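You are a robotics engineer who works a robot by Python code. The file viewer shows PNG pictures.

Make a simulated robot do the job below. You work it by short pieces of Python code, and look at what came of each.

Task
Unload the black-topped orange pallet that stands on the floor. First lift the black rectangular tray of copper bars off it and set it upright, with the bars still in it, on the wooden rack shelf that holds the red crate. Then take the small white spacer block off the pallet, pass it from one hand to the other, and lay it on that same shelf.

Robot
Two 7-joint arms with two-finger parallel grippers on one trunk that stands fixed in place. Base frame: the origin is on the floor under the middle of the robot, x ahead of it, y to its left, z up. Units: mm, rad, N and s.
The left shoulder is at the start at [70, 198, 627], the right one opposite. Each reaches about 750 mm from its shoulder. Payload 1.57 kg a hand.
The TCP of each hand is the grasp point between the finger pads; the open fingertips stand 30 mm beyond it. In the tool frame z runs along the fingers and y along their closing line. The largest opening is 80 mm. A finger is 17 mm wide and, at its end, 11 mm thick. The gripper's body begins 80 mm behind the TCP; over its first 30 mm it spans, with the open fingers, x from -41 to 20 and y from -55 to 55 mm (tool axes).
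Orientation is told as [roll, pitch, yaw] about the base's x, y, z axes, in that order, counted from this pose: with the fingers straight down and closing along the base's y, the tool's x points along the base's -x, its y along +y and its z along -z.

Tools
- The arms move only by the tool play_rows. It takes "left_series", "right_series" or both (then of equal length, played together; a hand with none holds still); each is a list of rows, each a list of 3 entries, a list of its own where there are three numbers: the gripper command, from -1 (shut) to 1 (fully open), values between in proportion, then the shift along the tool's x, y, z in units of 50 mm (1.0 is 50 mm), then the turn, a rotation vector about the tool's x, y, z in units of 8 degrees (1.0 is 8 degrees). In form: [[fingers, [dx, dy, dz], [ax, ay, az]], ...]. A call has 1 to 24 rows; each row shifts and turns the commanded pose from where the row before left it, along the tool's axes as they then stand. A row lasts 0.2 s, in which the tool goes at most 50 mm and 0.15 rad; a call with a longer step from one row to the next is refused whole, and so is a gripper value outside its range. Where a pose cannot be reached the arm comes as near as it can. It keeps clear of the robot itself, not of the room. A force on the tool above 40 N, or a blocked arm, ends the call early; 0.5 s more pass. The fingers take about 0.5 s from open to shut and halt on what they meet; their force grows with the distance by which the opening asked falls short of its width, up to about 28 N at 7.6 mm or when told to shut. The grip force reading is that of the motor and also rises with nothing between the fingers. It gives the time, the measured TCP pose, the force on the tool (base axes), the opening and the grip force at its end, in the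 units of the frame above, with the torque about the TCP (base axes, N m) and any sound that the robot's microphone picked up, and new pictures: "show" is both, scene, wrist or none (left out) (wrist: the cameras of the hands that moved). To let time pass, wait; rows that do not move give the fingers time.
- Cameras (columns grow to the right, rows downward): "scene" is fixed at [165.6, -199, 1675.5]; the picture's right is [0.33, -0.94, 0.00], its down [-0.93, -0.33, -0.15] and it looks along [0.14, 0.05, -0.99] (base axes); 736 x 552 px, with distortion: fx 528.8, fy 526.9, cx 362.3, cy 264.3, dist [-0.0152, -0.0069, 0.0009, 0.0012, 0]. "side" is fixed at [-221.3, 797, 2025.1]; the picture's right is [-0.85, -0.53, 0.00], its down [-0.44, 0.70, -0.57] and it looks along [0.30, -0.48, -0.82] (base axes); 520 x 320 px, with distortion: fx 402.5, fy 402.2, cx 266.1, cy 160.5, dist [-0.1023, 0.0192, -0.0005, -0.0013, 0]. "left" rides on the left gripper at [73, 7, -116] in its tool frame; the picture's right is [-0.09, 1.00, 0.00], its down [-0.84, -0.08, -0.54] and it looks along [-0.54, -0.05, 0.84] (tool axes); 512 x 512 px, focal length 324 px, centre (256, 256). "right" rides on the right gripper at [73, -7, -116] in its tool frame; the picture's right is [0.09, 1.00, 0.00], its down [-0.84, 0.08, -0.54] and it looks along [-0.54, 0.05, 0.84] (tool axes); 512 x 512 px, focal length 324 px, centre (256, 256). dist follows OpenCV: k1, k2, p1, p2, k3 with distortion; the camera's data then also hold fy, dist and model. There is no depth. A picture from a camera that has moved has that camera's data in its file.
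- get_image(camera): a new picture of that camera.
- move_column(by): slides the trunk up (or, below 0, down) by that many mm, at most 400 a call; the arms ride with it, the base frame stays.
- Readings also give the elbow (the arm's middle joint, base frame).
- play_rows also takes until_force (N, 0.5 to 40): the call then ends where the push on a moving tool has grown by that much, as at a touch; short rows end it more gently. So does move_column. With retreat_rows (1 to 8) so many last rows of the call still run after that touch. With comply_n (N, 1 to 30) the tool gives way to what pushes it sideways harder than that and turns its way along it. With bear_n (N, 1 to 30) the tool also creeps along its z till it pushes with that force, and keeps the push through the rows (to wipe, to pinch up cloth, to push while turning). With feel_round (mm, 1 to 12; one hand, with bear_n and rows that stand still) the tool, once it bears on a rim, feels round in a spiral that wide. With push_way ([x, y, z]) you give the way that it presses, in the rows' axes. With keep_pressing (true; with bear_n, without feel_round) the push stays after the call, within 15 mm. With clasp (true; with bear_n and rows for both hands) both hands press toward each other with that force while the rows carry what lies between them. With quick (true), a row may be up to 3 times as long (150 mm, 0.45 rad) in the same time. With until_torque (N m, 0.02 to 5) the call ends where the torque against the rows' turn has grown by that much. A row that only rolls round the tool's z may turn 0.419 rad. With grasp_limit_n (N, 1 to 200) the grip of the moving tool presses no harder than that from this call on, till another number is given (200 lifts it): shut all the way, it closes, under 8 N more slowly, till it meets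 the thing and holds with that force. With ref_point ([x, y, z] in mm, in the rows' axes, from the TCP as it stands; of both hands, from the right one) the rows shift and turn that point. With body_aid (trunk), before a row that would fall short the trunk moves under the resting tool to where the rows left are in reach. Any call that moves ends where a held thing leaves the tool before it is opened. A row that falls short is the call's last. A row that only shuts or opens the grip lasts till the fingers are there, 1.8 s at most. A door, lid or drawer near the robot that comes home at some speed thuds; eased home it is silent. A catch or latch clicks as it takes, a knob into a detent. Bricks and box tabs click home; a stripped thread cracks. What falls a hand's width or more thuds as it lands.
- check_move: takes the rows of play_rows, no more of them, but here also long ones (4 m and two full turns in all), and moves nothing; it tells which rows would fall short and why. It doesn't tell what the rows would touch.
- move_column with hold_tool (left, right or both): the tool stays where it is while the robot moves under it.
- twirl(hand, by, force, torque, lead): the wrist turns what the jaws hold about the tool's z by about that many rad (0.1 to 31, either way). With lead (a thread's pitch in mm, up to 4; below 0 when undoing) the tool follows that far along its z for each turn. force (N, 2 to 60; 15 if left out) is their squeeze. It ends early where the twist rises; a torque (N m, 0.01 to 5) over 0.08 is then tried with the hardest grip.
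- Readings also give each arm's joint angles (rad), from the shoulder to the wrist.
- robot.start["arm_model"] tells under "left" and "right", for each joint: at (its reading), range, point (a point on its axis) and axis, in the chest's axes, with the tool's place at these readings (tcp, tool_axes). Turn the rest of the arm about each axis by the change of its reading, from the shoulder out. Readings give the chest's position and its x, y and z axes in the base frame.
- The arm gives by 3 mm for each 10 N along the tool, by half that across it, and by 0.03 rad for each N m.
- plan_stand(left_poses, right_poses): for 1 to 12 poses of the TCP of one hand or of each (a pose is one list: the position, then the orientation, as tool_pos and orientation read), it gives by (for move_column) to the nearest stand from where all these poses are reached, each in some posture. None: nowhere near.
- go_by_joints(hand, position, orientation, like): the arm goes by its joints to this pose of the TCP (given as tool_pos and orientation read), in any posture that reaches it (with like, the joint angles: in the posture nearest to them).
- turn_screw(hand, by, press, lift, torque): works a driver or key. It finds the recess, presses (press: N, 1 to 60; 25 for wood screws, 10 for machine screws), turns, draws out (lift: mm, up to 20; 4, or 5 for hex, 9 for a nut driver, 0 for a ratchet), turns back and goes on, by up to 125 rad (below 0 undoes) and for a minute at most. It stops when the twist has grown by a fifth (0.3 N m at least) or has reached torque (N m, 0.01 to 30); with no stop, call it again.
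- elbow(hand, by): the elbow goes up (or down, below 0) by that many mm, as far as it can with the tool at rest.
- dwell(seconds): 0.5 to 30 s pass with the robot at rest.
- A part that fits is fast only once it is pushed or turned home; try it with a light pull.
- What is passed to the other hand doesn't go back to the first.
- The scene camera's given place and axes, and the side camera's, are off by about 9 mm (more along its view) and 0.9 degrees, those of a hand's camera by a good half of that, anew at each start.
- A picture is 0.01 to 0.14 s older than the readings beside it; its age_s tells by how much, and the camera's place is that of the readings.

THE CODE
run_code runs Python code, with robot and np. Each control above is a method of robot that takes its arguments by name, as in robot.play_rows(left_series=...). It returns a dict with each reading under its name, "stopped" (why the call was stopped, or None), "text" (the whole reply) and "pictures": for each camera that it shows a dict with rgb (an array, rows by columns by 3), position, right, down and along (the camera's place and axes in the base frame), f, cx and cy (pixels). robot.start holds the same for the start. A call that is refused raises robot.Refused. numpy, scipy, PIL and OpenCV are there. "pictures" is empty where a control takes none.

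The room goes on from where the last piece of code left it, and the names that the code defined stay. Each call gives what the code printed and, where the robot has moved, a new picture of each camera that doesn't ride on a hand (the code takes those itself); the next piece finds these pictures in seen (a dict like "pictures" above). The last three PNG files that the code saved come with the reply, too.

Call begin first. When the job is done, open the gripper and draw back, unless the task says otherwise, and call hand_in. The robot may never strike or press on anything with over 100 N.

Request:
begin()

```text
The code runs in /workdir/runs/start0.
t: 0.0
left_tool_pos: [469.6, 291.9, 720.0]
left_orientation: [0.0, 0.001, 0.002]
left_ft_force: [-0.4, 0.4, 0.4]
left_moment: [-0.01, 0.01, -0.01]
left_width: 80.1
left_grasp_force: 0.1
left_joint angles: [-0.562, 2.557, 0.955, 1.098, 2.271, -1.967, 0.394]
left_elbow: [200.2, 316.5, 805.7]
right_tool_pos: [422.5, -162.2, 745.4]
right_orientation: [-0.002, 0.003, 0.0]
right_ft_force: [-1.3, -0.3, 0.3]
right_moment: [0.01, 0.0, -0.01]
right_width: 79.9
right_grasp_force: 0.0
right_joint angles: [2.606, 0.469, -2.222, 0.981, -0.789, 2.011, -2.758]
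right_elbow: [202.3, -293.8, 817.3]
trunk travel left (down, up): [-200.0, 740.0]
chest position: [1.7, -0.2, 626.4]
chest axes: [[1.0, 0.0004, -0.0026], [-0.0004, 1.0, -0.0002], [0.0026, 0.0002, 1.0]]
at 0 s; pictures: scene, side
```

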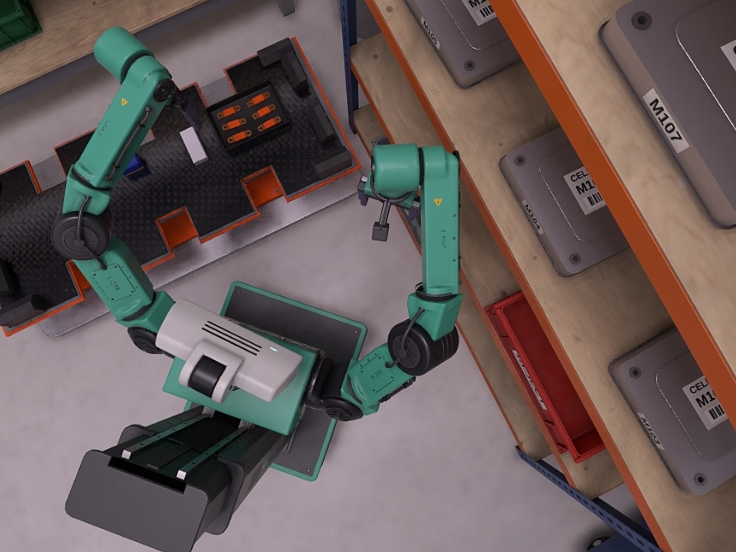

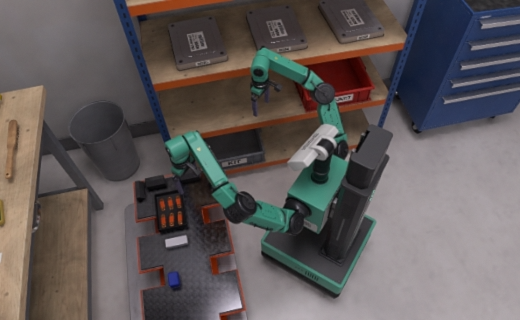

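```python
from PIL import Image
import cv2, json
print(robot.start.keys())
print(robot.start['arm_model'])
for k,p in robot.start['pictures'].items():
    print(k,{a:b for a,b in p.items() if a!='rgb'})
def sv(name,rgb,scale=1,crop=None):
    im=Image.fromarray(rgb)
    if crop: im=im.crop(crop)
    if scale!=1: im=im.resize((int(im.width*scale),int(im.height*scale)),Image.LANCZOS)
    im.save(name)
L=robot.get_image(camera='left'); R=robot.get_image(camera='right')
print(L.keys(), L['pictures'].keys())
print({a:b for a,b in L['pictures']['left'].items() if a!='rgb'})
sv('l.png',L['pictures']['left']['rgb'],1.5); sv('r.png',R['pictures']['right']['rgb'],1.5)
sv('side.png',robot.start['pictures']['side']['rgb'],2.5)
```

```text
dict_keys(['stopped', 'text', 't', 'left_tool_pos', 'left_orientation', 'left_ft_force', 'left_moment', 'left_width', 'left_grasp_force', 'left_joint angles', 'left_elbow', 'right_tool_pos', 'right_orientation', 'right_ft_force', 'right_moment', 'right_width', 'right_grasp_force', 'right_joint angles', 'right_elbow', 'trunk travel left (down, up)', 'chest position', 'chest axes', 'pictures', 'arm_model'])
{'left': {'at': [-0.56182, 2.55708, 0.95487, 1.09729, 2.27085, -1.96646, 0.39514], 'range': [[-1.15192, 2.96706], [-0.40143, 2.56563], [-2.56563, 2.56563], [0.03491, 2.51327], [-2.86234, 2.86234], [-2.00713, 2.00713], [-3.00197, 3.00197]], 'point': [[68.4, 133.4, 0.5], [68.4, 198.2, 0.5], [101.6, 239.5, 53.5], [199.2, 317.1, 179.3], [278.5, 307.0, 231.3], [465.4, 291.3, 306.9], [465.6, 291.3, 251.9]], 'axis': [[0.0, -1.0, -0.0002], [0.8477, 0.0001, -0.5305], [-0.4425, -0.5516, -0.7071], [0.5228, 0.482, -0.7031], [-0.8502, 0.3544, -0.3892], [-0.3839, -0.9234, -0.0021], [-0.0047, -0.0003, 1.0]], 'slides': [False, False, False, False, False, False,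 False], 'tcp': [466.4, 291.4, 96.9], 'tool_axes': [[-1.0, -0.0011, -0.0047], [-0.0011, 1.0, 0.0003], [0.0047, 0.0003, -1.0]]}, 'right': {'at': [2.60613, 0.46932, -2.22163, 0.98122, -0.78871, 2.01027, -2.75832], 'range': [[-1.15192, 2.96706], [-0.40143, 2.56563], [-2.56563, 2.56563], [0.03491, 2.51327], [-2.86234, 2.86234], [-2.00713, 2.00713], [-3.00197, 3.00197]], 'point': [[68.4, -133.7, 0.4], [68.4, -198.5, 0.4], [102.4, -232.4, 58.0], [201.2, -291.8, 192.4], [277.2, -282.4, 249.2], [418.2, -163.6, 332.4], [418.4, -163.5, 277.4]], 'axis': [[0.0, -1.0, -0.0002], [0.8613, 0.0001, -0.5081], [0.4531, -0.4524, 0.7681], [-0.546, 0.5402, 0.6403], [0.8377, 0.3381, 0.429], [-0.374, 0.9274, -0.0007], [0.0039, 0.0008, -1.0]], 'slides': [False, False, False, False, False, False, False], 'tcp': [419.0, -163.4, 122.4], 'tool_axes': [[-1.0, 0.0, -0.0039], [0.0, 1.0, 0.0008], [0.0039, 0.0008, -1.0]]}}
scene {'position': array([ 165.6, -199. , 1675.5]), 'right': array([ 0.3346, -0.9424,  0.    ]), 'down': array([-0.932 , -0.3309, -0.1482]), 'along': array([ 0.1397,  0.0496, -0.989 ]), 'f': 528.8, 'cx': 362.3, 'cy': 264.3, 'fy': 526.9, 'dist': array([-0.0152, -0.0069,  0.0009,  0.0012,  0.    ]), 'model': 'radial', 'age_s': 0.109}
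right {'position': array([ 349.9, -169.9,  861. ]), 'right': array([-9.350e-02,  9.956e-01, -5.000e-04]), 'down': array([0.8367, 0.0787, 0.5419]), 'along': array([ 0.5396,  0.0503, -0.8404]), 'f': 323.9, 'cx': 256.0, 'cy': 256.0, 'age_s': 0.125}
left {'position': array([396.4, 298.3, 835.6]), 'right': array([ 9.030e-02,  9.959e-01, -7.000e-04]), 'down': array([ 0.8373, -0.0756,  0.5415]), 'along': array([ 0.5393, -0.0495, -0.8407]), 'f': 323.9, 'cx': 256.0, 'cy': 256.0, 'age_s': 0.105}
side {'position': array([-221.3,  797. , 2025.1]), 'right': array([-0.8464, -0.5326,  0.    ]), 'down': array([-0.438 ,  0.696 , -0.5689]), 'along': array([ 0.303 , -0.4815, -0.8224]), 'f': 402.5, 'cx': 266.1, 'cy': 160.5, 'fy': 402.2, 'dist': array([-0.1023,  0.0192, -0.0005, -0.0013,  0.    ]), 'model': 'radial', 'age_s': 0.107}
dict_keys(['stopped', 'text', 'taken', 'pictures']) dict_keys(['left'])
{'position': array([396.4, 298.3, 835.6]), 'right': array([ 9.030e-02,  9.959e-01, -7.000e-04]), 'down': array([ 0.8373, -0.0756,  0.5415]), 'along': array([ 0.5393, -0.0495, -0.8407]), 'f': 323.9, 'cx': 256.0, 'cy': 256.0, 'age_s': 0.105}
at 0 s; pictures: l.png, r.png, side.png
```

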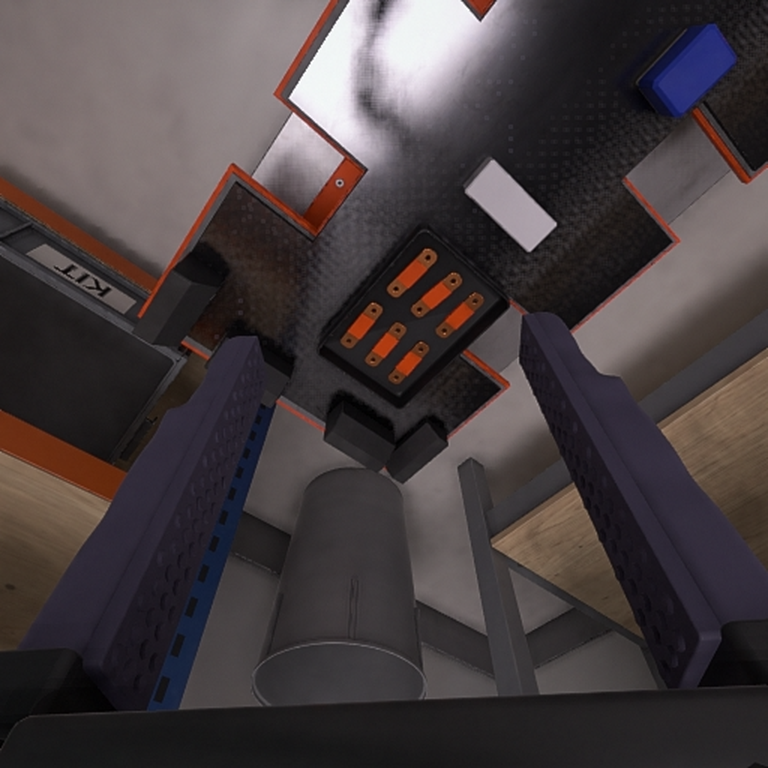

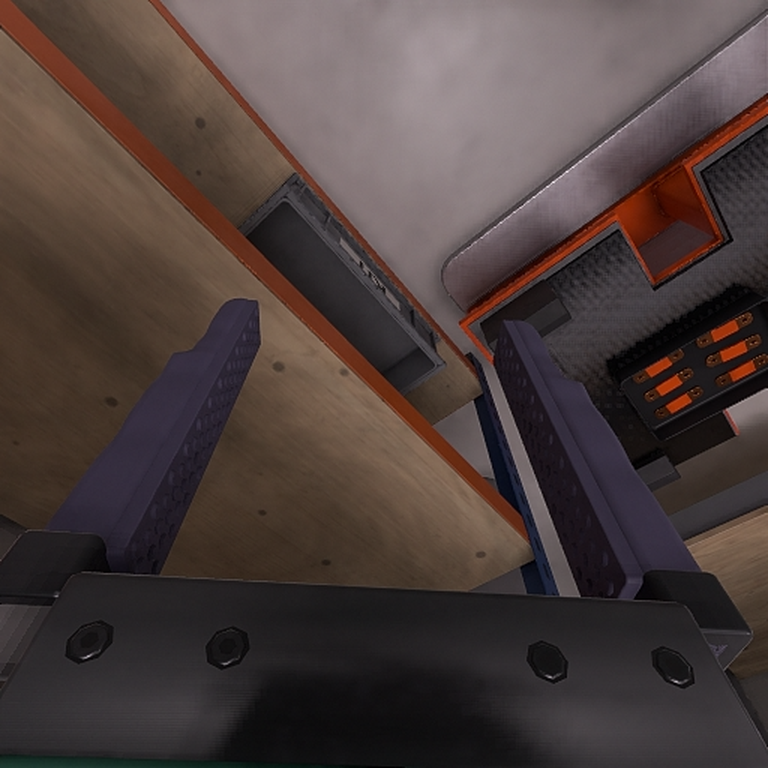

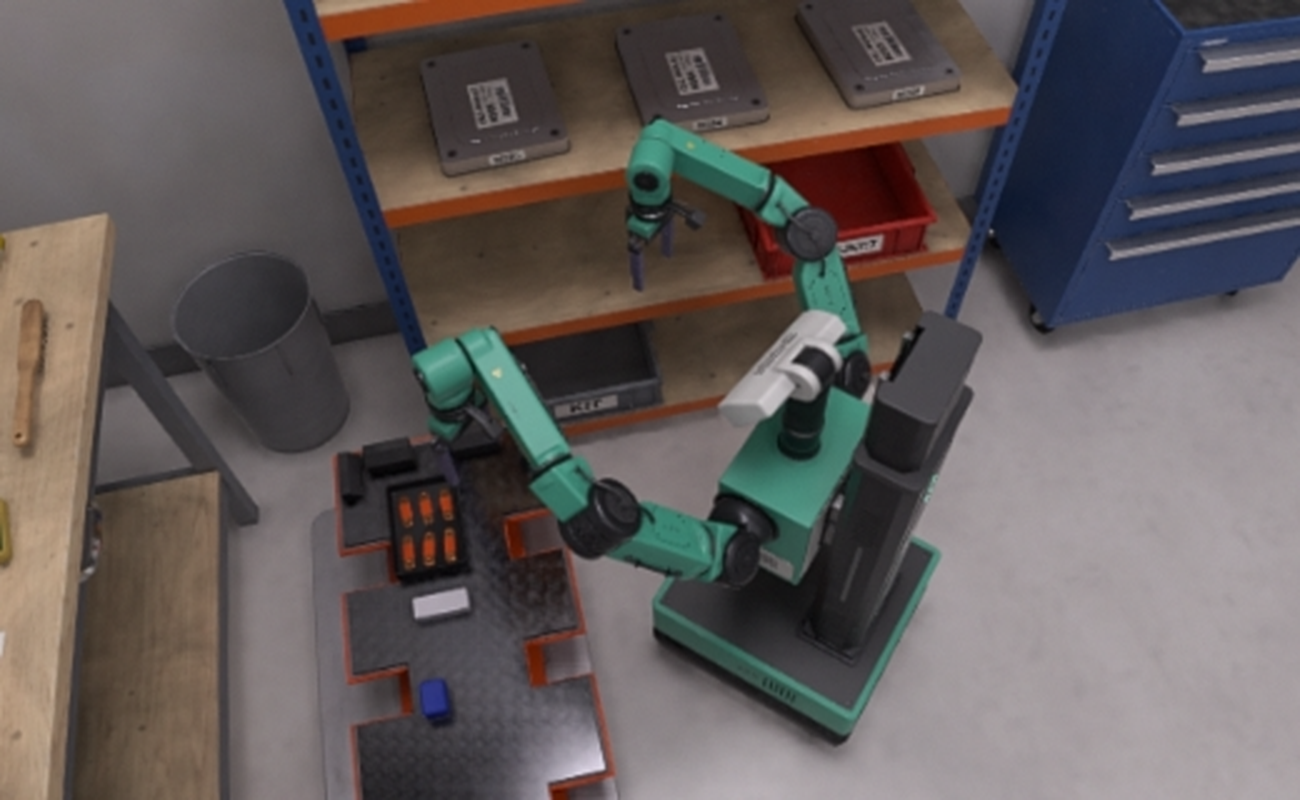

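```python
from scipy.spatial.transform import Rotation as Rot
def camK(c):
    K=np.array([[c['f'],0,c['cx']],[0,c.get('fy',c['f']),c['cy']],[0,0,1.]])
    d=np.array(c['dist'],float) if 'dist' in c else np.zeros(5)
    return K,d
def camR(c):
    M=np.array([c['right'],c['down'],c['along']],float)
    U,S,Vt=np.linalg.svd(M); return U@Vt
def ray(c,u,v):
    K,d=camK(c)
    p=cv2.undistortPoints(np.array([[[u,v]]],float),K,d)[0,0]
    r=camR(c).T@np.array([p[0],p[1],1.]); return np.array(c['position'],float), r/np.linalg.norm(r)
def onz(c,u,v,z):
    o,r=ray(c,u,v); return o+r*(z-o[2])/r[2]
def proj(c,P):
    K,d=camK(c); P=np.atleast_2d(np.array(P,float))
    q=(camR(c)@(P-c['position']).T).T
    uv,_=cv2.projectPoints(q,np.zeros(3),np.zeros(3),K,d); return uv[:,0,:]
def tri(obs):
    A=np.zeros((3,3));b=np.zeros(3)
    rs=[ray(*o) for o in obs]
    for o,r in rs:
        M=np.eye(3)-np.outer(r,r);A+=M;b+=M@o
    P=np.linalg.solve(A,b)
    return P.round(1),[round(float(np.linalg.norm(np.cross(P-o,r))),1) for o,r in rs]
def zoom(name,c,box,scale,grid=10):
    from PIL import ImageDraw
    im=Image.fromarray(c['rgb']).crop(box); im=im.resize((im.width*scale,im.height*scale),Image.BICUBIC)
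    d=ImageDraw.Draw(im)
    for u in range((box[0]//grid+1)*grid,box[2],grid):
        x=(u-box[0]+.5)*scale; d.line([x,0,x,6],fill=(255,255,0)); 
        if u%(2*grid)==0: d.text((x-8,8),str(u),fill=(255,255,0))
    for v in range((box[1]//grid+1)*grid,box[3],grid):
        y=(v-box[1]+.5)*scale; d.line([0,y,6,y],fill=(255,255,0)); 
        if v%(2*grid)==0: d.text((8,y-5),str(v),fill=(255,255,0))
    im.save(name)
S0=robot.start['pictures']['scene'];D0=robot.start['pictures']['side'];L0=L['pictures']['left'];R0=R['pictures']['right']
zoom('a.png',S0,(160,30,380,230),5)
zoom('b.png',L0,(190,80,390,290),5)
zoom('c.png',S0,(330,0,736,552),2,grid=25)
```

```text
at 0 s; pictures: a.png, b.png, c.png
```

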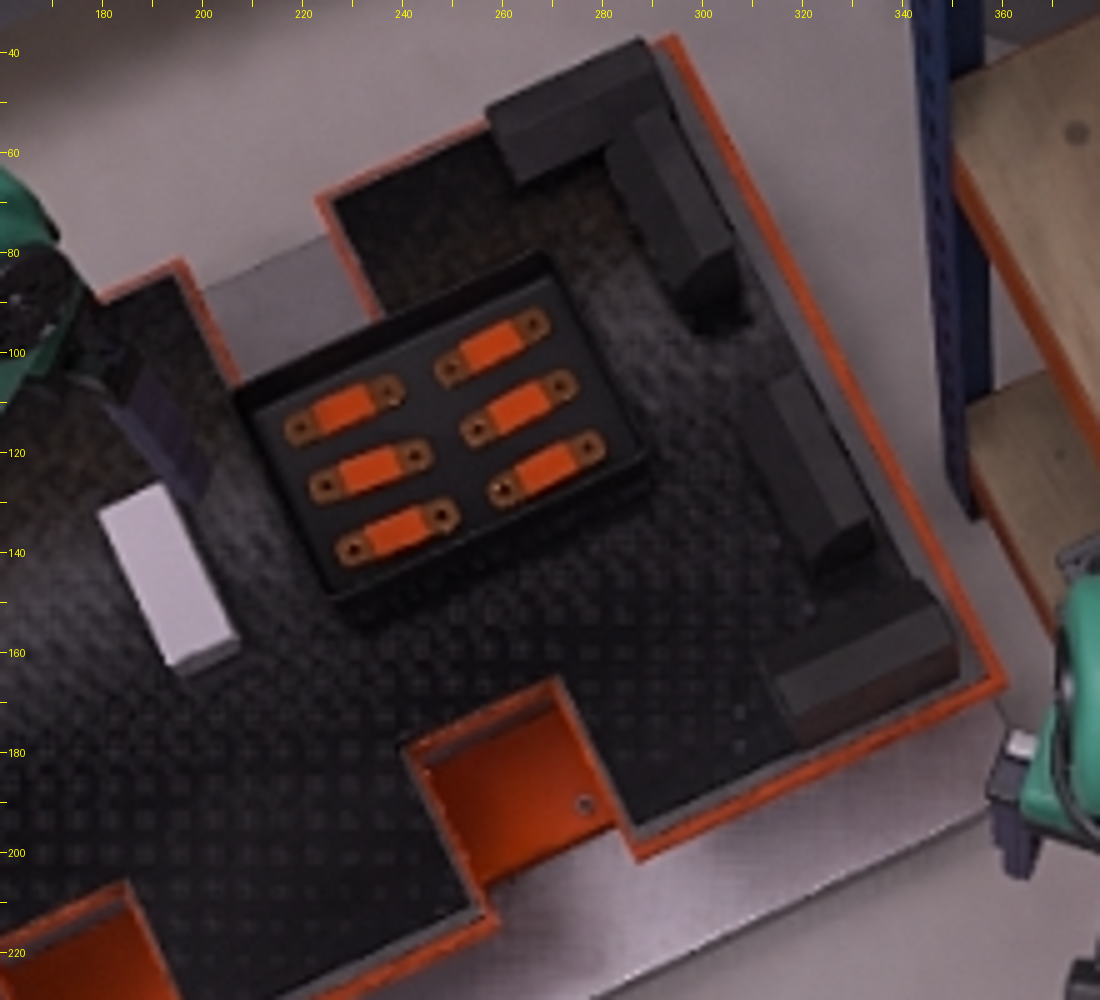

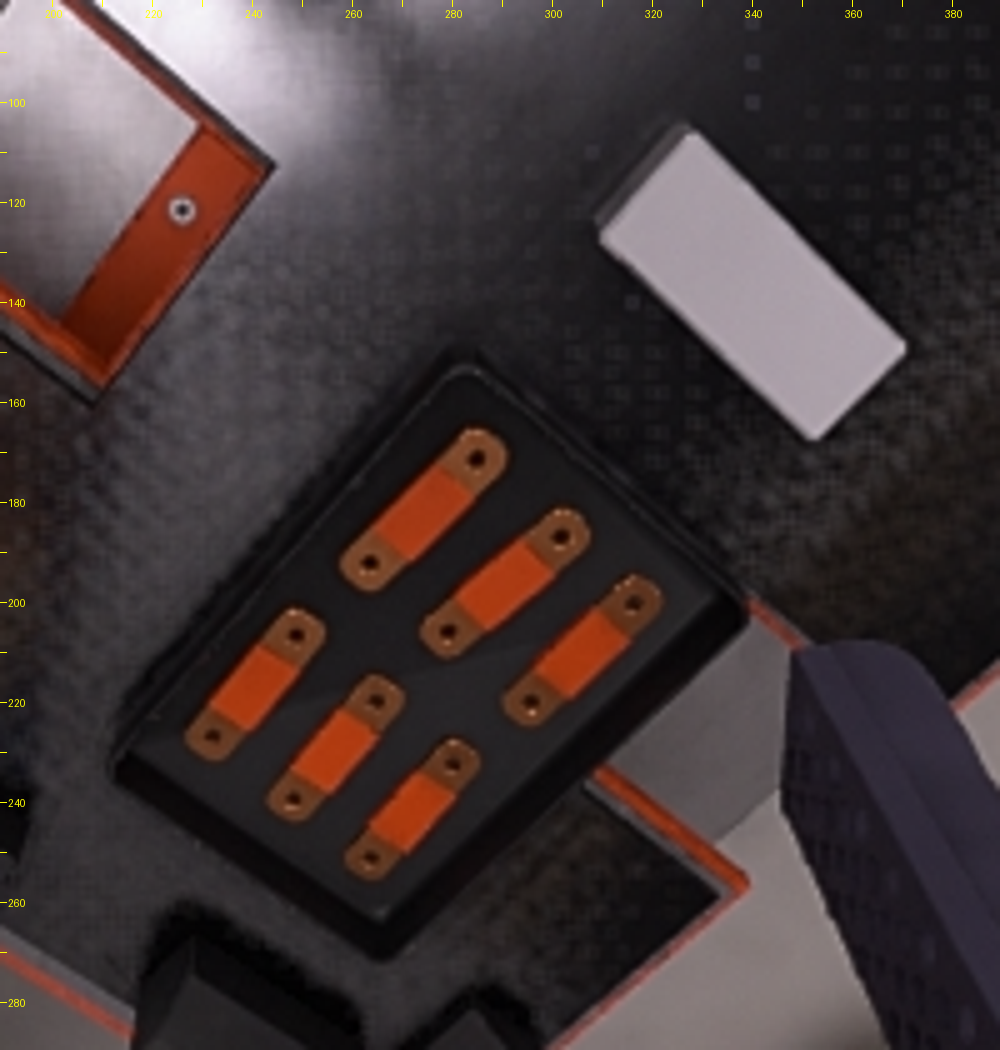

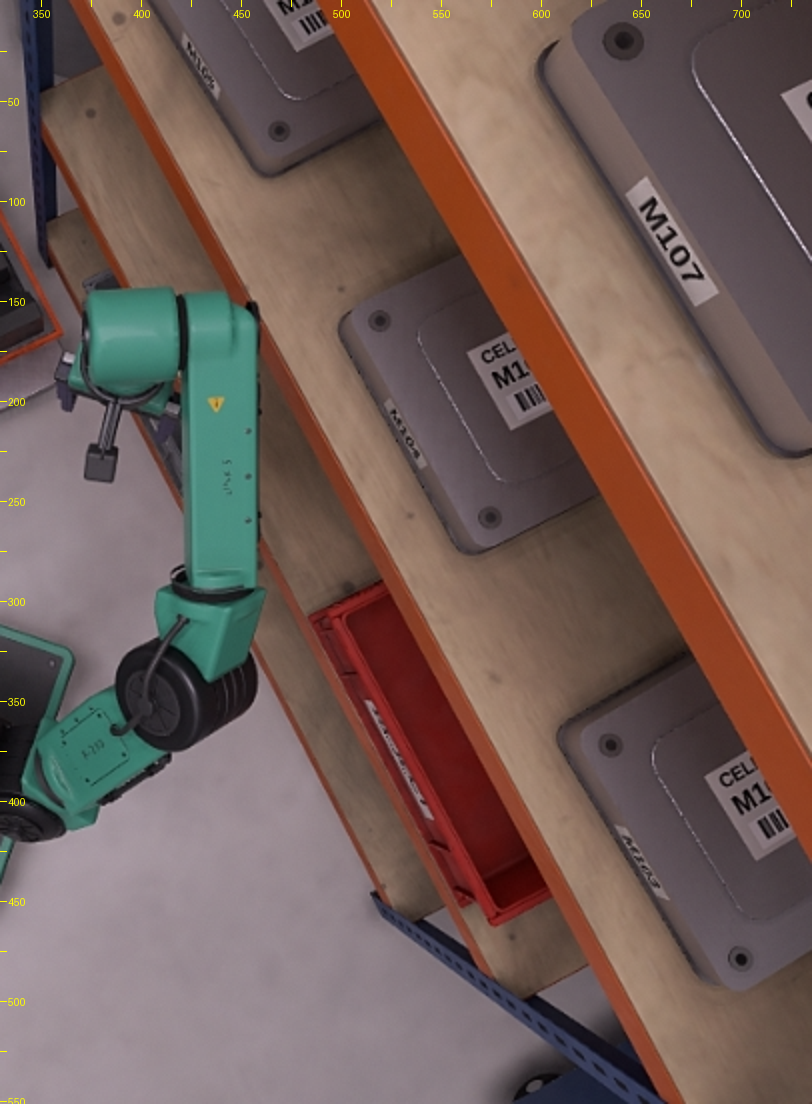

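```python
for s,l in [((191.5,126),(352,167.5)),((179,132),(370.5,149)),((207,157),(309.5,127)),((193,162.5),(328,105))]:
    print('blk',tri([(S0,*s),(L0,*l)]))
for s,l in [((207,109),(339,202)),((268,80),(266,271)),((289,121),(212,233)),((226,149),(282,153))]:
    print('tray',tri([(S0,*s),(L0,*l)]))
for s,l in [((219.5,115),(316.3,200.3)),((266,94.5),(263.7,251)),((277,119),(232,226.5)),((230,139.3),(285,171))]:
    print('bars',tri([(S0,*s),(L0,*l)]))
print('pallet',tri([(S0,222.5,69),(L0,339,256)]),tri([(S0,270.5,165),(L0,208,160)]),tri([(S0,240,179),(L0,244,113)]))
zoom('a.png',D0,(100,0,420,200),4)
zoom('b.png',R0,(130,90,512,420),3)
```

```text
blk (array([566.9, 435.7, 318.5]), [5.7, 5.7])
blk (array([544.6, 468.7, 301.5]), [5.9, 5.9])
blk (array([507. , 374.7, 282.8]), [4.9, 4.9])
blk (array([477.7, 403.6, 285. ]), [3.9, 3.9])
tray (array([627. , 417.2, 315.4]), [5.7, 5.7])
tray (array([752.2, 283.1, 331.5]), [3.0, 3.0])
tray (array([668.1, 191.2, 315.5]), [4.5, 4.5])
tray (array([539.7, 326.8, 302.6]), [4.0, 4.0])
bars (array([624.1, 380.3, 308.2]), [5.0, 5.0])
bars (array([721.4, 281.4, 307.4]), [3.6, 3.6])
bars (array([666.2, 227.7, 302.3]), [3.4, 3.4])
bars (array([571.9, 330.4, 295. ]), [4.5, 4.5])
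pallet (array([755.3, 428.6, 295.9]), [2.2, 2.2]) (array([544.5, 201.8, 281.9]), [5.3, 5.3]) (array([480.8, 270.9, 265.3]), [3.4, 3.4])
at 0 s; pictures: a.png, b.png
```

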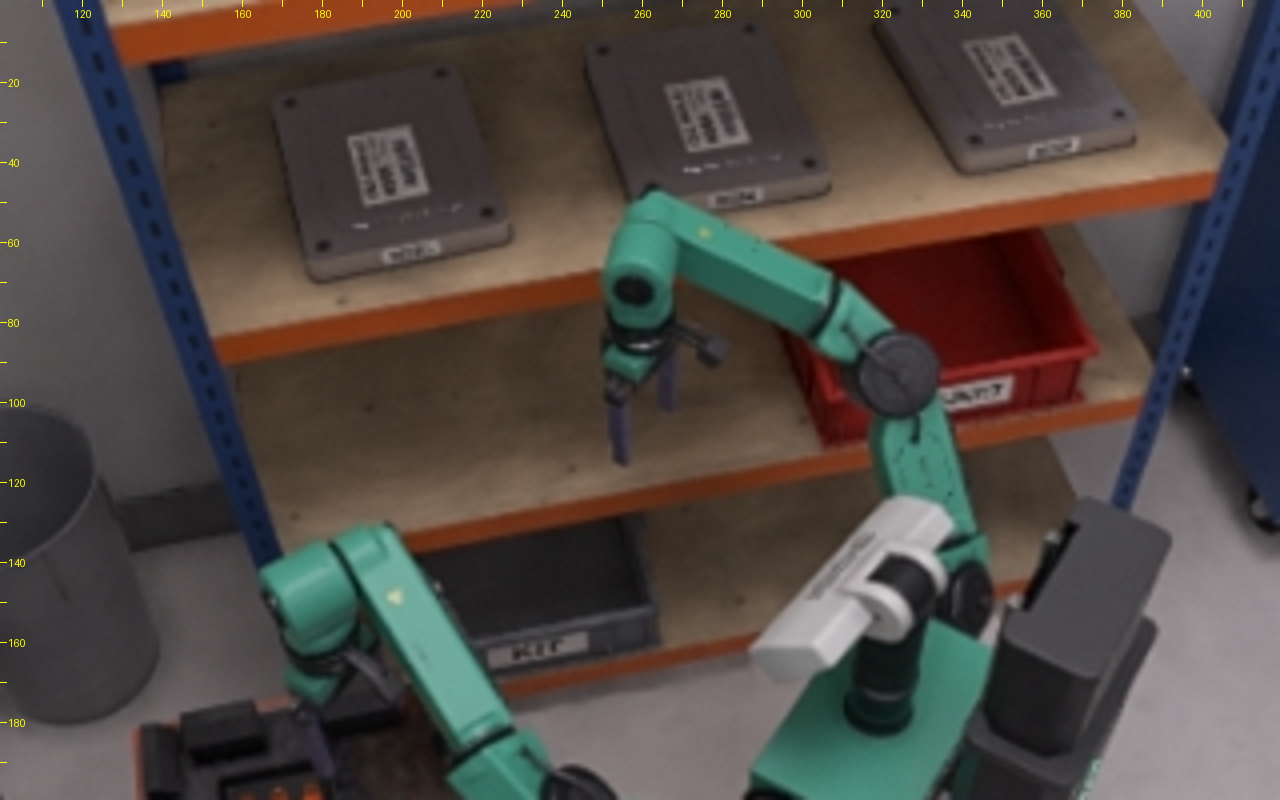

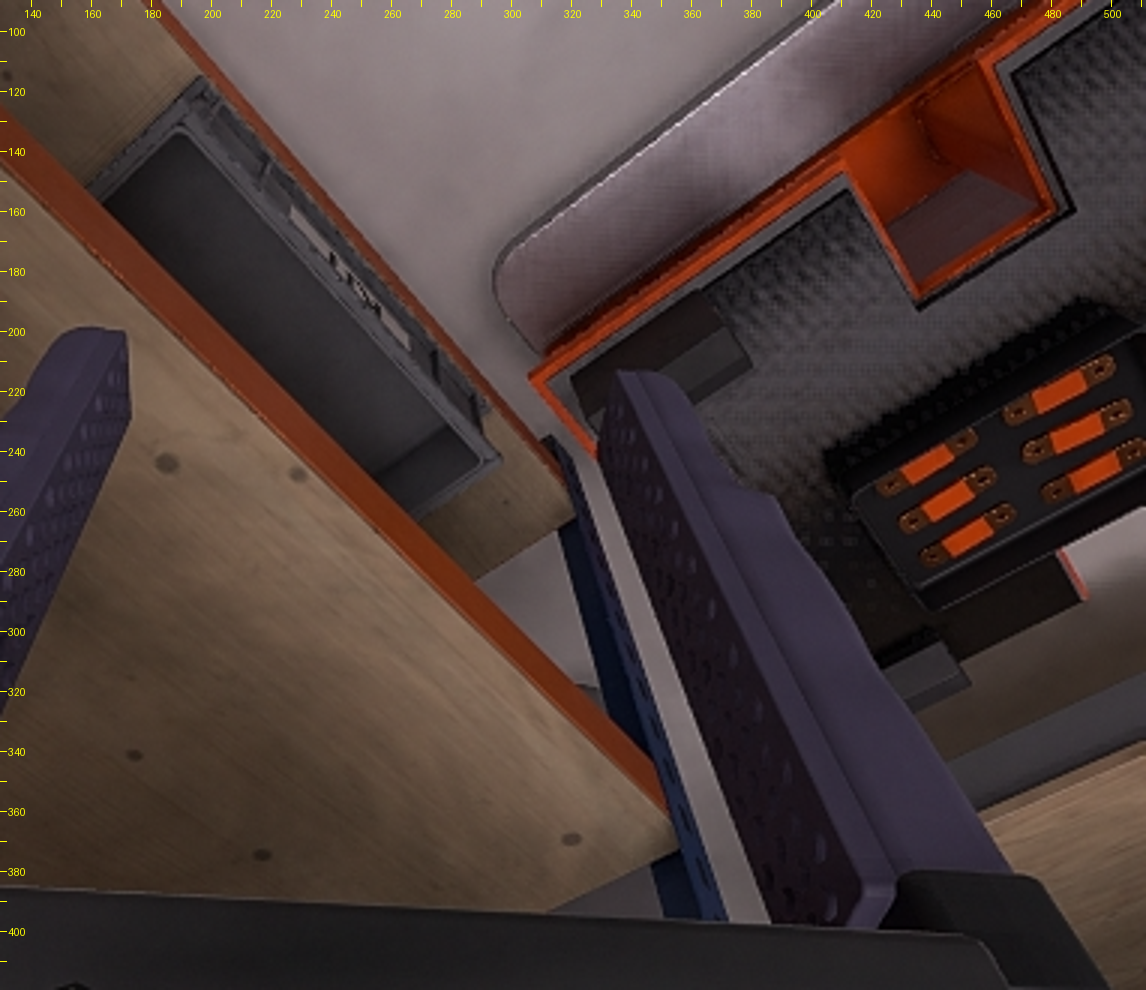

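```python
for r,l,s in [((507,241),(316.3,200.3),(219.5,115)),((439,275),(263.7,251),(266,94.5)),((426,251.5),(232,226.5),(277,119)),((496,213),(285,171),(230,139.3))]:
    print('bars',tri([(R0,*r),(L0,*l)]),tri([(R0,*r),(L0,*l),(S0,*s)]))
print('knot',tri([(S0,374.5,56),(R0,319.7,369.3)]),tri([(S0,374.5,56),(R0,319.7,369.3),(D0,173,128)]),tri([(R0,319.7,369.3),(D0,173,128)]))
print('M104 screw',tri([(S0,519,159.5),(D0,258,46)]), tri([(S0,574,257.5),(D0,301.7,40)]))
print('M103 screw',tri([(S0,634.5,372),(D0,343.5,34)]), tri([(S0,700,479),(D0,379.5,28)]))
print('M105 screw',tri([(S0,469,64.5),(D0,221.5,52.5)]))
print('crate corner',tri([(S0,576,461),(D0,373.5,87)]))
for z in (480,500,520,540):
    print(z,[onz(R0,*p,z).round() for p in [(130,143),(352,363)]],[onz(S0,*p,z).round() for p in [(350,60),(578,484)]],[onz(D0,*p,z).round() for p in [(200,132),(385,99)]])
for z in (860,880,900,920):
    print(z,[onz(S0,*p,z).round() for p in [(374,0),(670,551)]],[onz(D0,*p,z).round() for p in [(152,84),(403,42)]])
```

```text
bars (array([643.8, 388.4, 270.7]), [1.7, 1.7]) (array([638.6, 389. , 273.3]), [3.8, 5.5, 8.5])
bars (array([744.8, 282.1, 270.3]), [3.0, 3.0]) (array([737.4, 283.7, 276.3]), [6.1, 6.2, 9.5])
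bars (array([682.1, 225.2, 275.4]), [1.4, 1.4]) (array([676.7, 227.4, 280. ]), [5.3, 4.3, 8.2])
bars (array([583.2, 332.5, 271.5]), [1.2, 1.2]) (array([579.8, 334.1, 272.7]), [3.0, 4.4, 7.0])
knot (array([839.5,   1.7, 467.5]), [6.6, 6.6]) (array([820.8,  -8.4, 497.5]), [11.0, 11.5, 11.4]) (array([826.9, -15.1, 490.5]), [9.3, 9.3])
M104 screw (array([ 512.7, -326. ,  919.8]), [11.8, 11.8]) (array([ 380.3, -441.2,  936.7]), [0.6, 0.6])
M103 screw (array([ 249.5, -562.3,  944.9]), [3.5, 3.5]) (array([ 139.6, -688.8,  940.5]), [7.7, 7.7])
M105 screw (array([ 625.8, -210.5,  920.5]), [4.5, 4.5])
crate corner (array([  85.6, -656.2,  637.8]), [7.6, 7.6])
480 [array([ 455., -305.,  480.]), array([804.,  44., 480.])] [array([800.,  58., 480.]), array([  37., -739.,  480.])] [array([714., -79., 480.]), array([  26., -778.,  480.])]
500 [array([ 450., -298.,  500.]), array([780.,  33., 500.])] [array([790.,  54., 500.]), array([  39., -730.,  500.])] [array([702., -68., 500.]), array([  23., -757.,  500.])]
520 [array([ 444., -291.,  520.]), array([756.,  22., 520.])] [array([779.,  50., 520.]), array([  41., -721.,  520.])] [array([690., -56., 520.]), array([  20., -737.,  520.])]
540 [array([ 438., -284.,  540.]), array([732.,  10., 540.])] [array([768.,  45., 540.]), array([  43., -712.,  540.])] [array([678., -45., 540.]), array([  16., -717.,  540.])]
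860 [array([716., -24., 860.]), array([  32., -721.,  860.])] [array([808.,  41., 860.]), array([  30., -771.,  860.])]
880 [array([703., -29., 880.]), array([  35., -708.,  880.])] [array([790.,  54., 880.]), array([  26., -744.,  880.])]
900 [array([689., -33., 900.]), array([  38., -696.,  900.])] [array([772.,  67., 900.]), array([  21., -717.,  900.])]
920 [array([676., -37., 920.]), array([  42., -683.,  920.])] [array([755.,  80., 920.]), array([  17., -690.,  920.])]
at 0 s; pictures: none, as the robot has not moved
```

```python
from scipy.optimize import least_squares
AM=robot.start['arm_model']
RZ0=np.diag([-1.,1,-1])
def o2R(o): return Rot.from_euler('xyz',o).as_matrix()@RZ0
def R2o(R): return Rot.from_matrix(R@RZ0).as_euler('xyz')
def fk(h,q,chest=None):
    m=AM[h]; R=np.eye(3); p=np.zeros(3); pts=[]
    for i in range(7):
        a=np.array(m['axis'][i]);a=a/np.linalg.norm(a);c=np.array(m['point'][i])
        pts.append(R@c+p)
        Ri=Rot.from_rotvec(a*(q[i]-m['at'][i])).as_matrix()
        p=R@(c-Ri@c)+p; R=R@Ri
    tcp=R@np.array(m['tcp'])+p; T=R@np.array(m['tool_axes']).T
    ch=np.array([1.7,-0.2,626.4]) if chest is None else np.array(chest)
    return tcp+ch,T,np.array(pts)+ch
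def ik(h,P,R,q0,chest=None,w=0.02):
    rg=np.array(AM[h]['range'])
    def f(q):
        p,T,_=fk(h,q,chest)
        return np.r_[(p-P)/10,Rot.from_matrix(T@R.T).as_rotvec()*30,w*(q-q0)]
    s=least_squares(f,np.clip(q0,rg[:,0]+.021,rg[:,1]-.021),bounds=(rg[:,0]+.02,rg[:,1]-.02))
    r=f(s.x); return s.x,np.linalg.norm(r[:3])*10,np.linalg.norm(r[3:6])/30
ST=dict(robot.start)
GRIP={'left':1.0,'right':1.0}
def upd(r):
    for k,v in r.items():
        if k not in('pictures',): ST[k]=v
    return r
def pose(h): return np.array(ST[h+'_tool_pos'],float),o2R(ST[h+'_orientation'])
def mkrows(P0,R0_,P1,R1,g,step=40,astep=0.12,n=None):
    rv=Rot.from_matrix(R0_.T@R1).as_rotvec(); d=np.array(P1,float)-P0
    if n is None: n=max(1,int(np.ceil(max(np.linalg.norm(d)/step,np.linalg.norm(rv)/astep))))
    rows=[];R=R0_.copy()
    for i in range(n):
        rows.append([float(g),(R.T@(d/n)/50).tolist(),(rv/n/np.radians(8)).tolist()])
        R=R@Rot.from_rotvec(rv/n).as_matrix()
    return rows
def rep(h=None):
    for k in ([h] if h else ['left','right']):
        print(k,'pos',ST[k+'_tool_pos'],'ori',ST[k+'_orientation'],'F',ST[k+'_ft_force'],'M',ST[k+'_moment'],'w',ST[k+'_width'],'gf',ST[k+'_grasp_force'],'\n   q',ST[k+'_joint angles'],'elb',ST[k+'_elbow'],'chest',ST['chest position'],'stopped',ST['stopped'])
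def move(h,P,R=None,g=None,step=40,astep=0.12,**kw):
    P0,R0_=pose(h)
    if R is None:R=R0_
    if g is not None: GRIP[h]=g
    rows=mkrows(P0,R0_,P,R,GRIP[h],step,astep)
    for i in range(0,len(rows),24):
        r=upd(robot.play_rows(**{h+'_series':rows[i:i+24]},**kw))
        if r['stopped']: print('STOP',r['stopped']);break
    return r
def chk(h,P,R=None,step=40,astep=0.12):
    P0,R0_=pose(h)
    if R is None:R=R0_
    rows=mkrows(P0,R0_,P,R,GRIP[h],step,astep)
    if len(rows)>24: rows=mkrows(P0,R0_,P,R,GRIP[h],n=24)
    return robot.check_move(**{h+'_series':rows})['text']
def pic(c): return robot.get_image(camera=c)['pictures'][c]
def axesR(z,y):
    z=np.array(z,float);z/=np.linalg.norm(z);y=np.array(y,float);y-=z*(y@z);y/=np.linalg.norm(y)
    return np.array([np.cross(y,z),y,z]).T
for h in('left','right'):
    p,T,pts=fk(h,np.array(ST[h+'_joint angles'])); print(p.round(1),ST[h+'_tool_pos'],R2o(T).round(3)); print(pts.round())
    print([round(float(np.linalg.norm(pts[i+1]-pts[i])),1) for i in range(6)])
# max shoulder-wrist distance
for q4 in (0.035,0.1,0.2,0.3,0.5):
    q=np.array(AM['left']['at']);q[3]=q4;p,T,pts=fk('left',q);print(q4,np.linalg.norm(pts[5]-pts[1]).round(1))
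print(chk('left',[540,300,560],o2R([0,0,-0.75])))
```

```text
[468.  291.1 723.1] [469.6, 291.9, 720.0] [ 0.001 -0.004 -0.001]
[[ 70. 133. 627.]
 [ 70. 198. 627.]
 [103. 239. 680.]
 [201. 317. 806.]
 [280. 307. 858.]
 [467. 291. 933.]
 [467. 291. 878.]]
[64.8, 74.9, 177.1, 95.4, 202.2, 55.0]
[ 420.7 -163.7  748.7] [422.5, -162.2, 745.4] [-0.    -0.003 -0.001]
[[  70. -134.  627.]
 [  70. -199.  627.]
 [ 104. -233.  684.]
 [ 203. -292.  819.]
 [ 279. -283.  876.]
 [ 420. -164.  959.]
 [ 420. -164.  904.]]
[64.8, 75.0, 177.1, 95.3, 202.3, 55.0]
0.035 539.7
0.1 542.2
0.2 545.0
0.3 546.5
0.5 545.3
every row is in reach
at 0 s; pictures: scene, side
```

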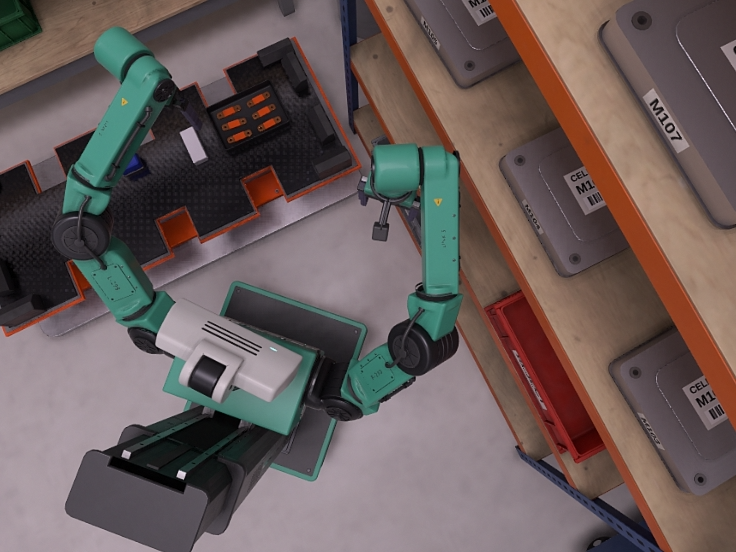

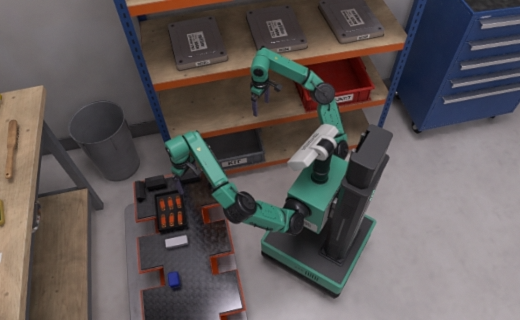

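```python
nn=np.array([0.715,-0.699,0]);nn/=np.linalg.norm(nn);tt=np.array([-nn[1],nn[0],0]);zz=np.array([0,0,1.])
def NT(n,t,z): return nn*n+tt*t+zz*z
def toNT(P): P=np.array(P);return np.array([P@nn,P@tt,P[2]]).round(1)
def tiltR(yaw,tilt):  # fingers lean forward (along yaw) by tilt
    return Rot.from_euler('z',yaw).as_matrix()@Rot.from_euler('y',-tilt).as_matrix()@RZ0
yn=np.arctan2(nn[1],nn[0])
P=NT(400,150,740);R1=tiltR(yn,0.35)
print(P,chk('right',P,R1))
move('right',P,R1);rep('right')
R1p=pic('right');sv('r1.png',R1p['rgb'],2)
```

```text
[ 390.88400839 -172.36499641  740.        ] every row is in reach
right pos [390.2, -174.5, 741.9] ori [0.002, -0.349, -0.774] F [-0.1, -1.2, 0.0] M [-0.01, 0.01, 0.03] w 79.9 gf 0.1 
   q [2.782, 0.607, -2.122, 1.405, -1.054, 1.916, -1.798] elb [161.1, -320.5, 826.9] chest [1.6, -0.2, 626.0] stopped None
at 3 s; pictures: scene, side, r1.png
```

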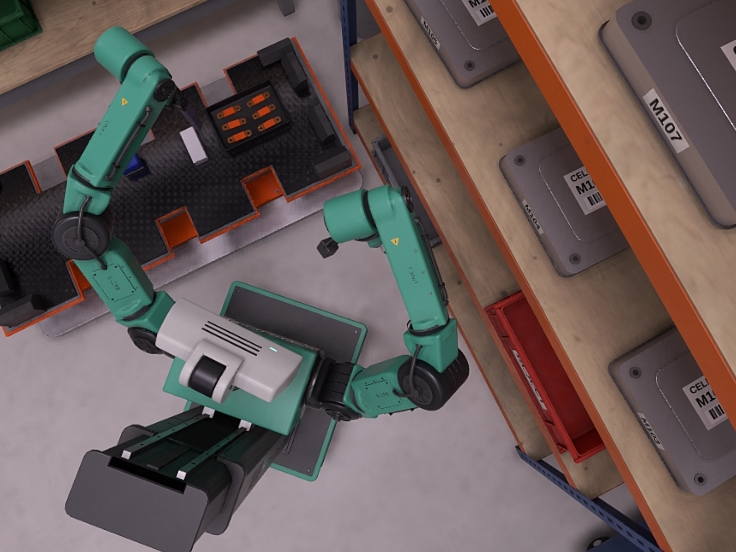

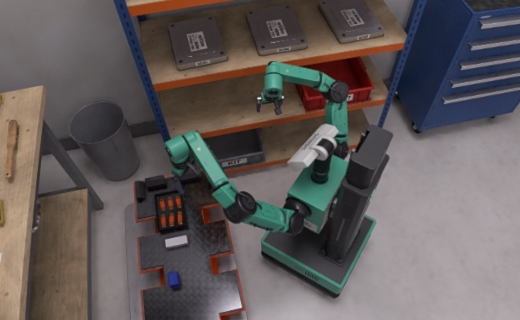

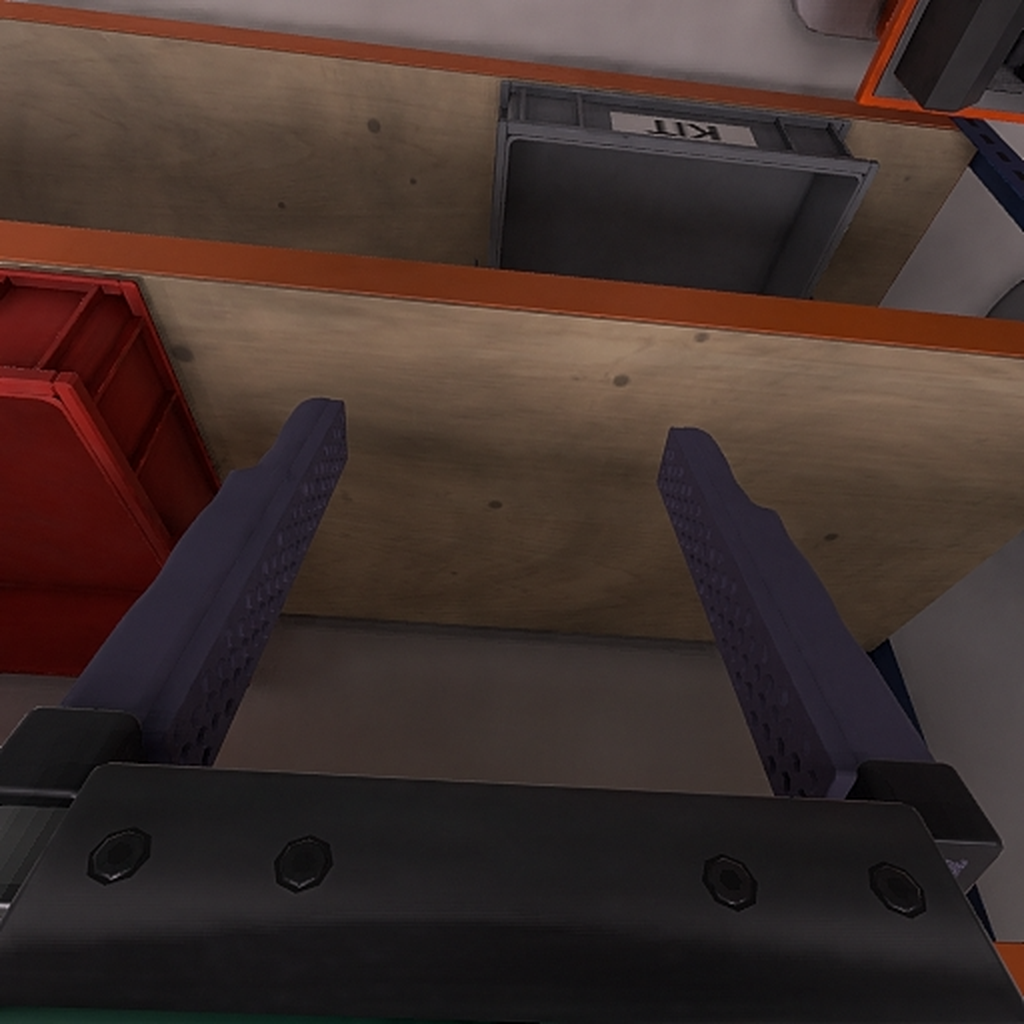

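```python
for a,b in [((310.3,190),(185,244)),((350.5,168.5),(228.5,247.7)),((415,268.3),(216.7,374.5)),((247.5,252),(74,267.3))]:
    P,e=tri([(R1p,*a),(R0,*b)]);print(P,toNT(P),e)
upd(robot.move_column(by=-150));rep()
R2p=pic('right');sv('r2.png',R2p['rgb'],2)
L1=pic('left');sv('l1.png',L1['rgb'],2)
```

```text
[ 592.3 -248.6  466. ] [597.3 236.3 466. ] [0.5, 0.5]
[ 593.  -186.8  465.8] [554.6 281.  465.8] [0.2, 0.2]
[ 876.8 -195.9  465.7] [763.9 472.9 465.7] [0.6, 0.6]
[ 646.2 -412.7  468. ] [750.6 156.6 468. ] [1.0, 1.0]
left pos [470.3, 291.6, 570.9] ori [0.0, 0.001, 0.002] F [0.7, 0.1, 0.5] M [0.02, 0.01, -0.01] w 80.1 gf 0.2 
   q [-0.564, 2.555, 0.958, 1.1, 2.269, -1.967, 0.398] elb [200.8, 317.0, 655.1] chest [0.3, 0.5, 475.9] stopped None
right pos [389.2, -174.1, 592.2] ori [0.002, -0.349, -0.774] F [0.2, -0.2, -0.1] M [-0.01, 0.01, -0.01] w 79.9 gf 0.1 
   q [2.779, 0.611, -2.114, 1.407, -1.058, 1.92, -1.796] elb [162.1, -321.0, 678.8] chest [0.3, 0.5, 475.9] stopped None
at 5 s; pictures: scene, side, r2.png, l1.png
```

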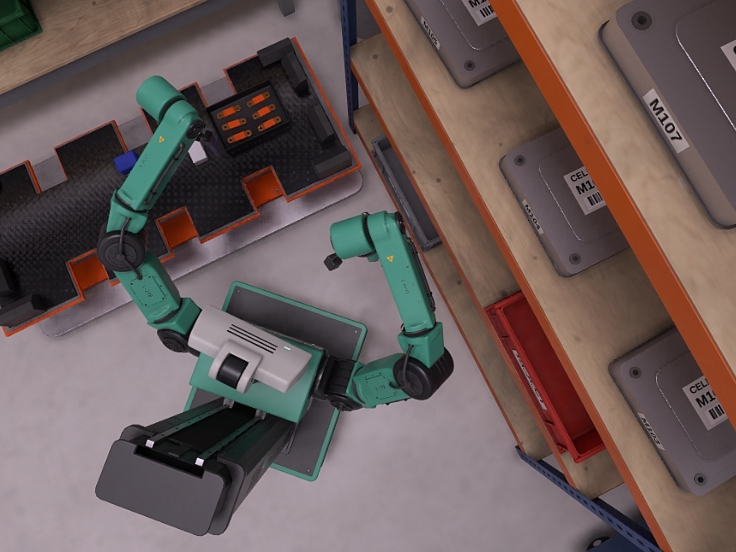

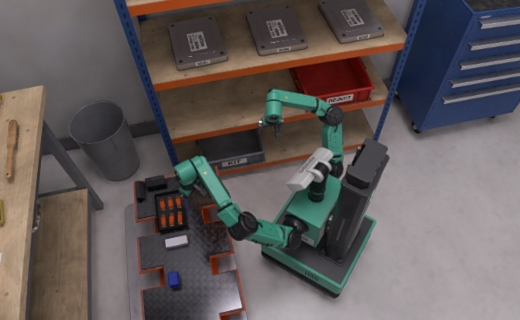

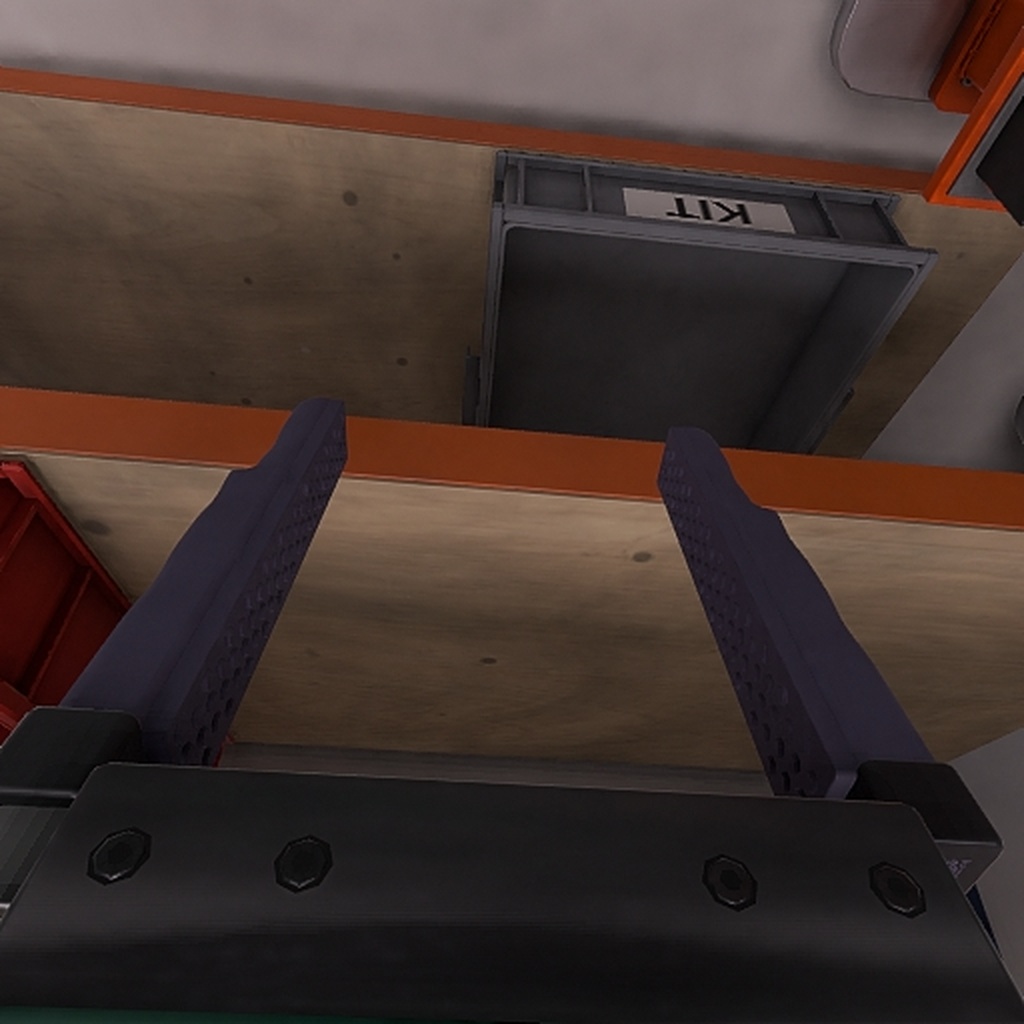

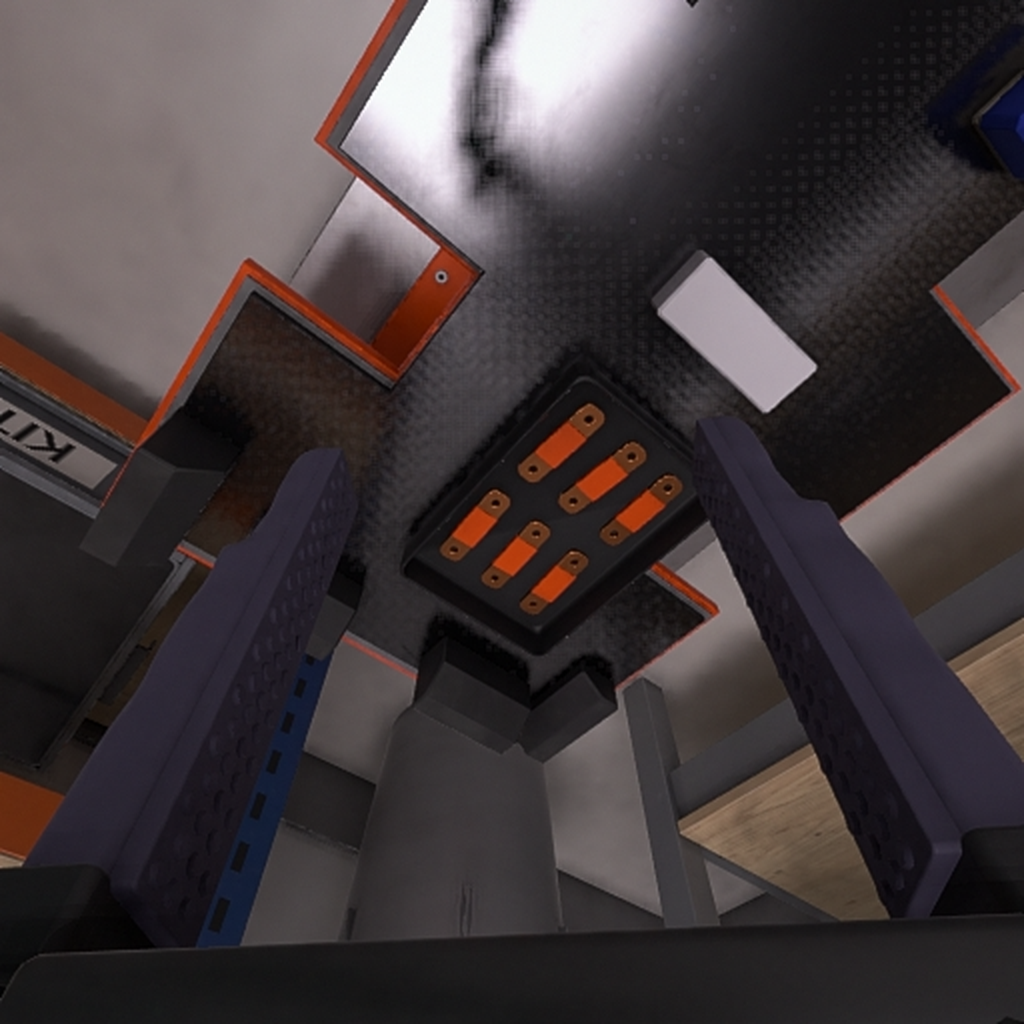

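```python
for a,b in [((310.3,190),(320.7,278)),((247.5,252),(244,330.3)),((91.5,177),(47,263.5))]:
    P,e=tri([(R1p,*a),(R2p,*b)]);print(P,toNT(P),e)
print('edge',[toNT(onz(R1p,*p,466)) for p in[(0,130),(256,153.5),(511,178)]],[toNT(onz(R2p,*p,466)) for p in[(0,225),(256,244),(511,264.5)]])
print('crate foot',toNT(onz(R1p,69,140,466)),toNT(onz(R1p,110,241,466)))
print('back',toNT(onz(R1p,256,316,466)))
o,r=ray(R1p,505,471); print('upper beam under',toNT(o+r*(527-o@nn)/(r@nn)))
P=np.array([560,330,470.]);Rg=tiltR(yn,0.0)
print(chk('left',P,Rg))
move('left',P,Rg);rep('left')
L2=pic('left');sv('l2.png',L2['rgb'],2)
```

```text
[ 588.9 -247.3  469.7] [594.  234.8 469.7] [0.0, 0.0]
[ 643.2 -410.8  470.4] [747.1 155.9 470.4] [0.3, 0.3]
[ 382.  -474.4  470. ] [604.8 -72.2 470. ] [0.1, 0.1]
edge [array([ 545. , -166.4,  466. ]), array([544.8, 153.1, 466. ]), array([546.2, 498.8, 466. ])] [array([548.6, -95.3, 466. ]), array([546.9, 156.7, 466. ]), array([547.7, 428.7, 466. ])]
crate foot [550.4 -84.7 466. ] [751.5 -87.3 466. ]
back [1001.2  192.7  466. ]
upper beam under [527.  322.7 803.7]
left hand would fall short: row 7 (row 7: joint 1, 2, 6 at its end (1 is at the shoulder); short by 18.0 mm and 0.087 rad; another posture of the arm reaches the last pose; with body_aid the robot looks for a place from which the rows are in reach)
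left pos [550.2, 327.3, 474.2] ori [0.004, -0.008, -0.714] F [0.0, 0.2, 0.2] M [0.02, -0.02, -0.01] w 80.1 gf 0.1 
   q [-1.148, 2.559, 1.581, 0.822, 1.669, -1.979, -0.452] elb [275.2, 312.8, 566.8] chest [1.1, -0.4, 474.8] stopped None
at 7 s; pictures: scene, side, l2.png
```

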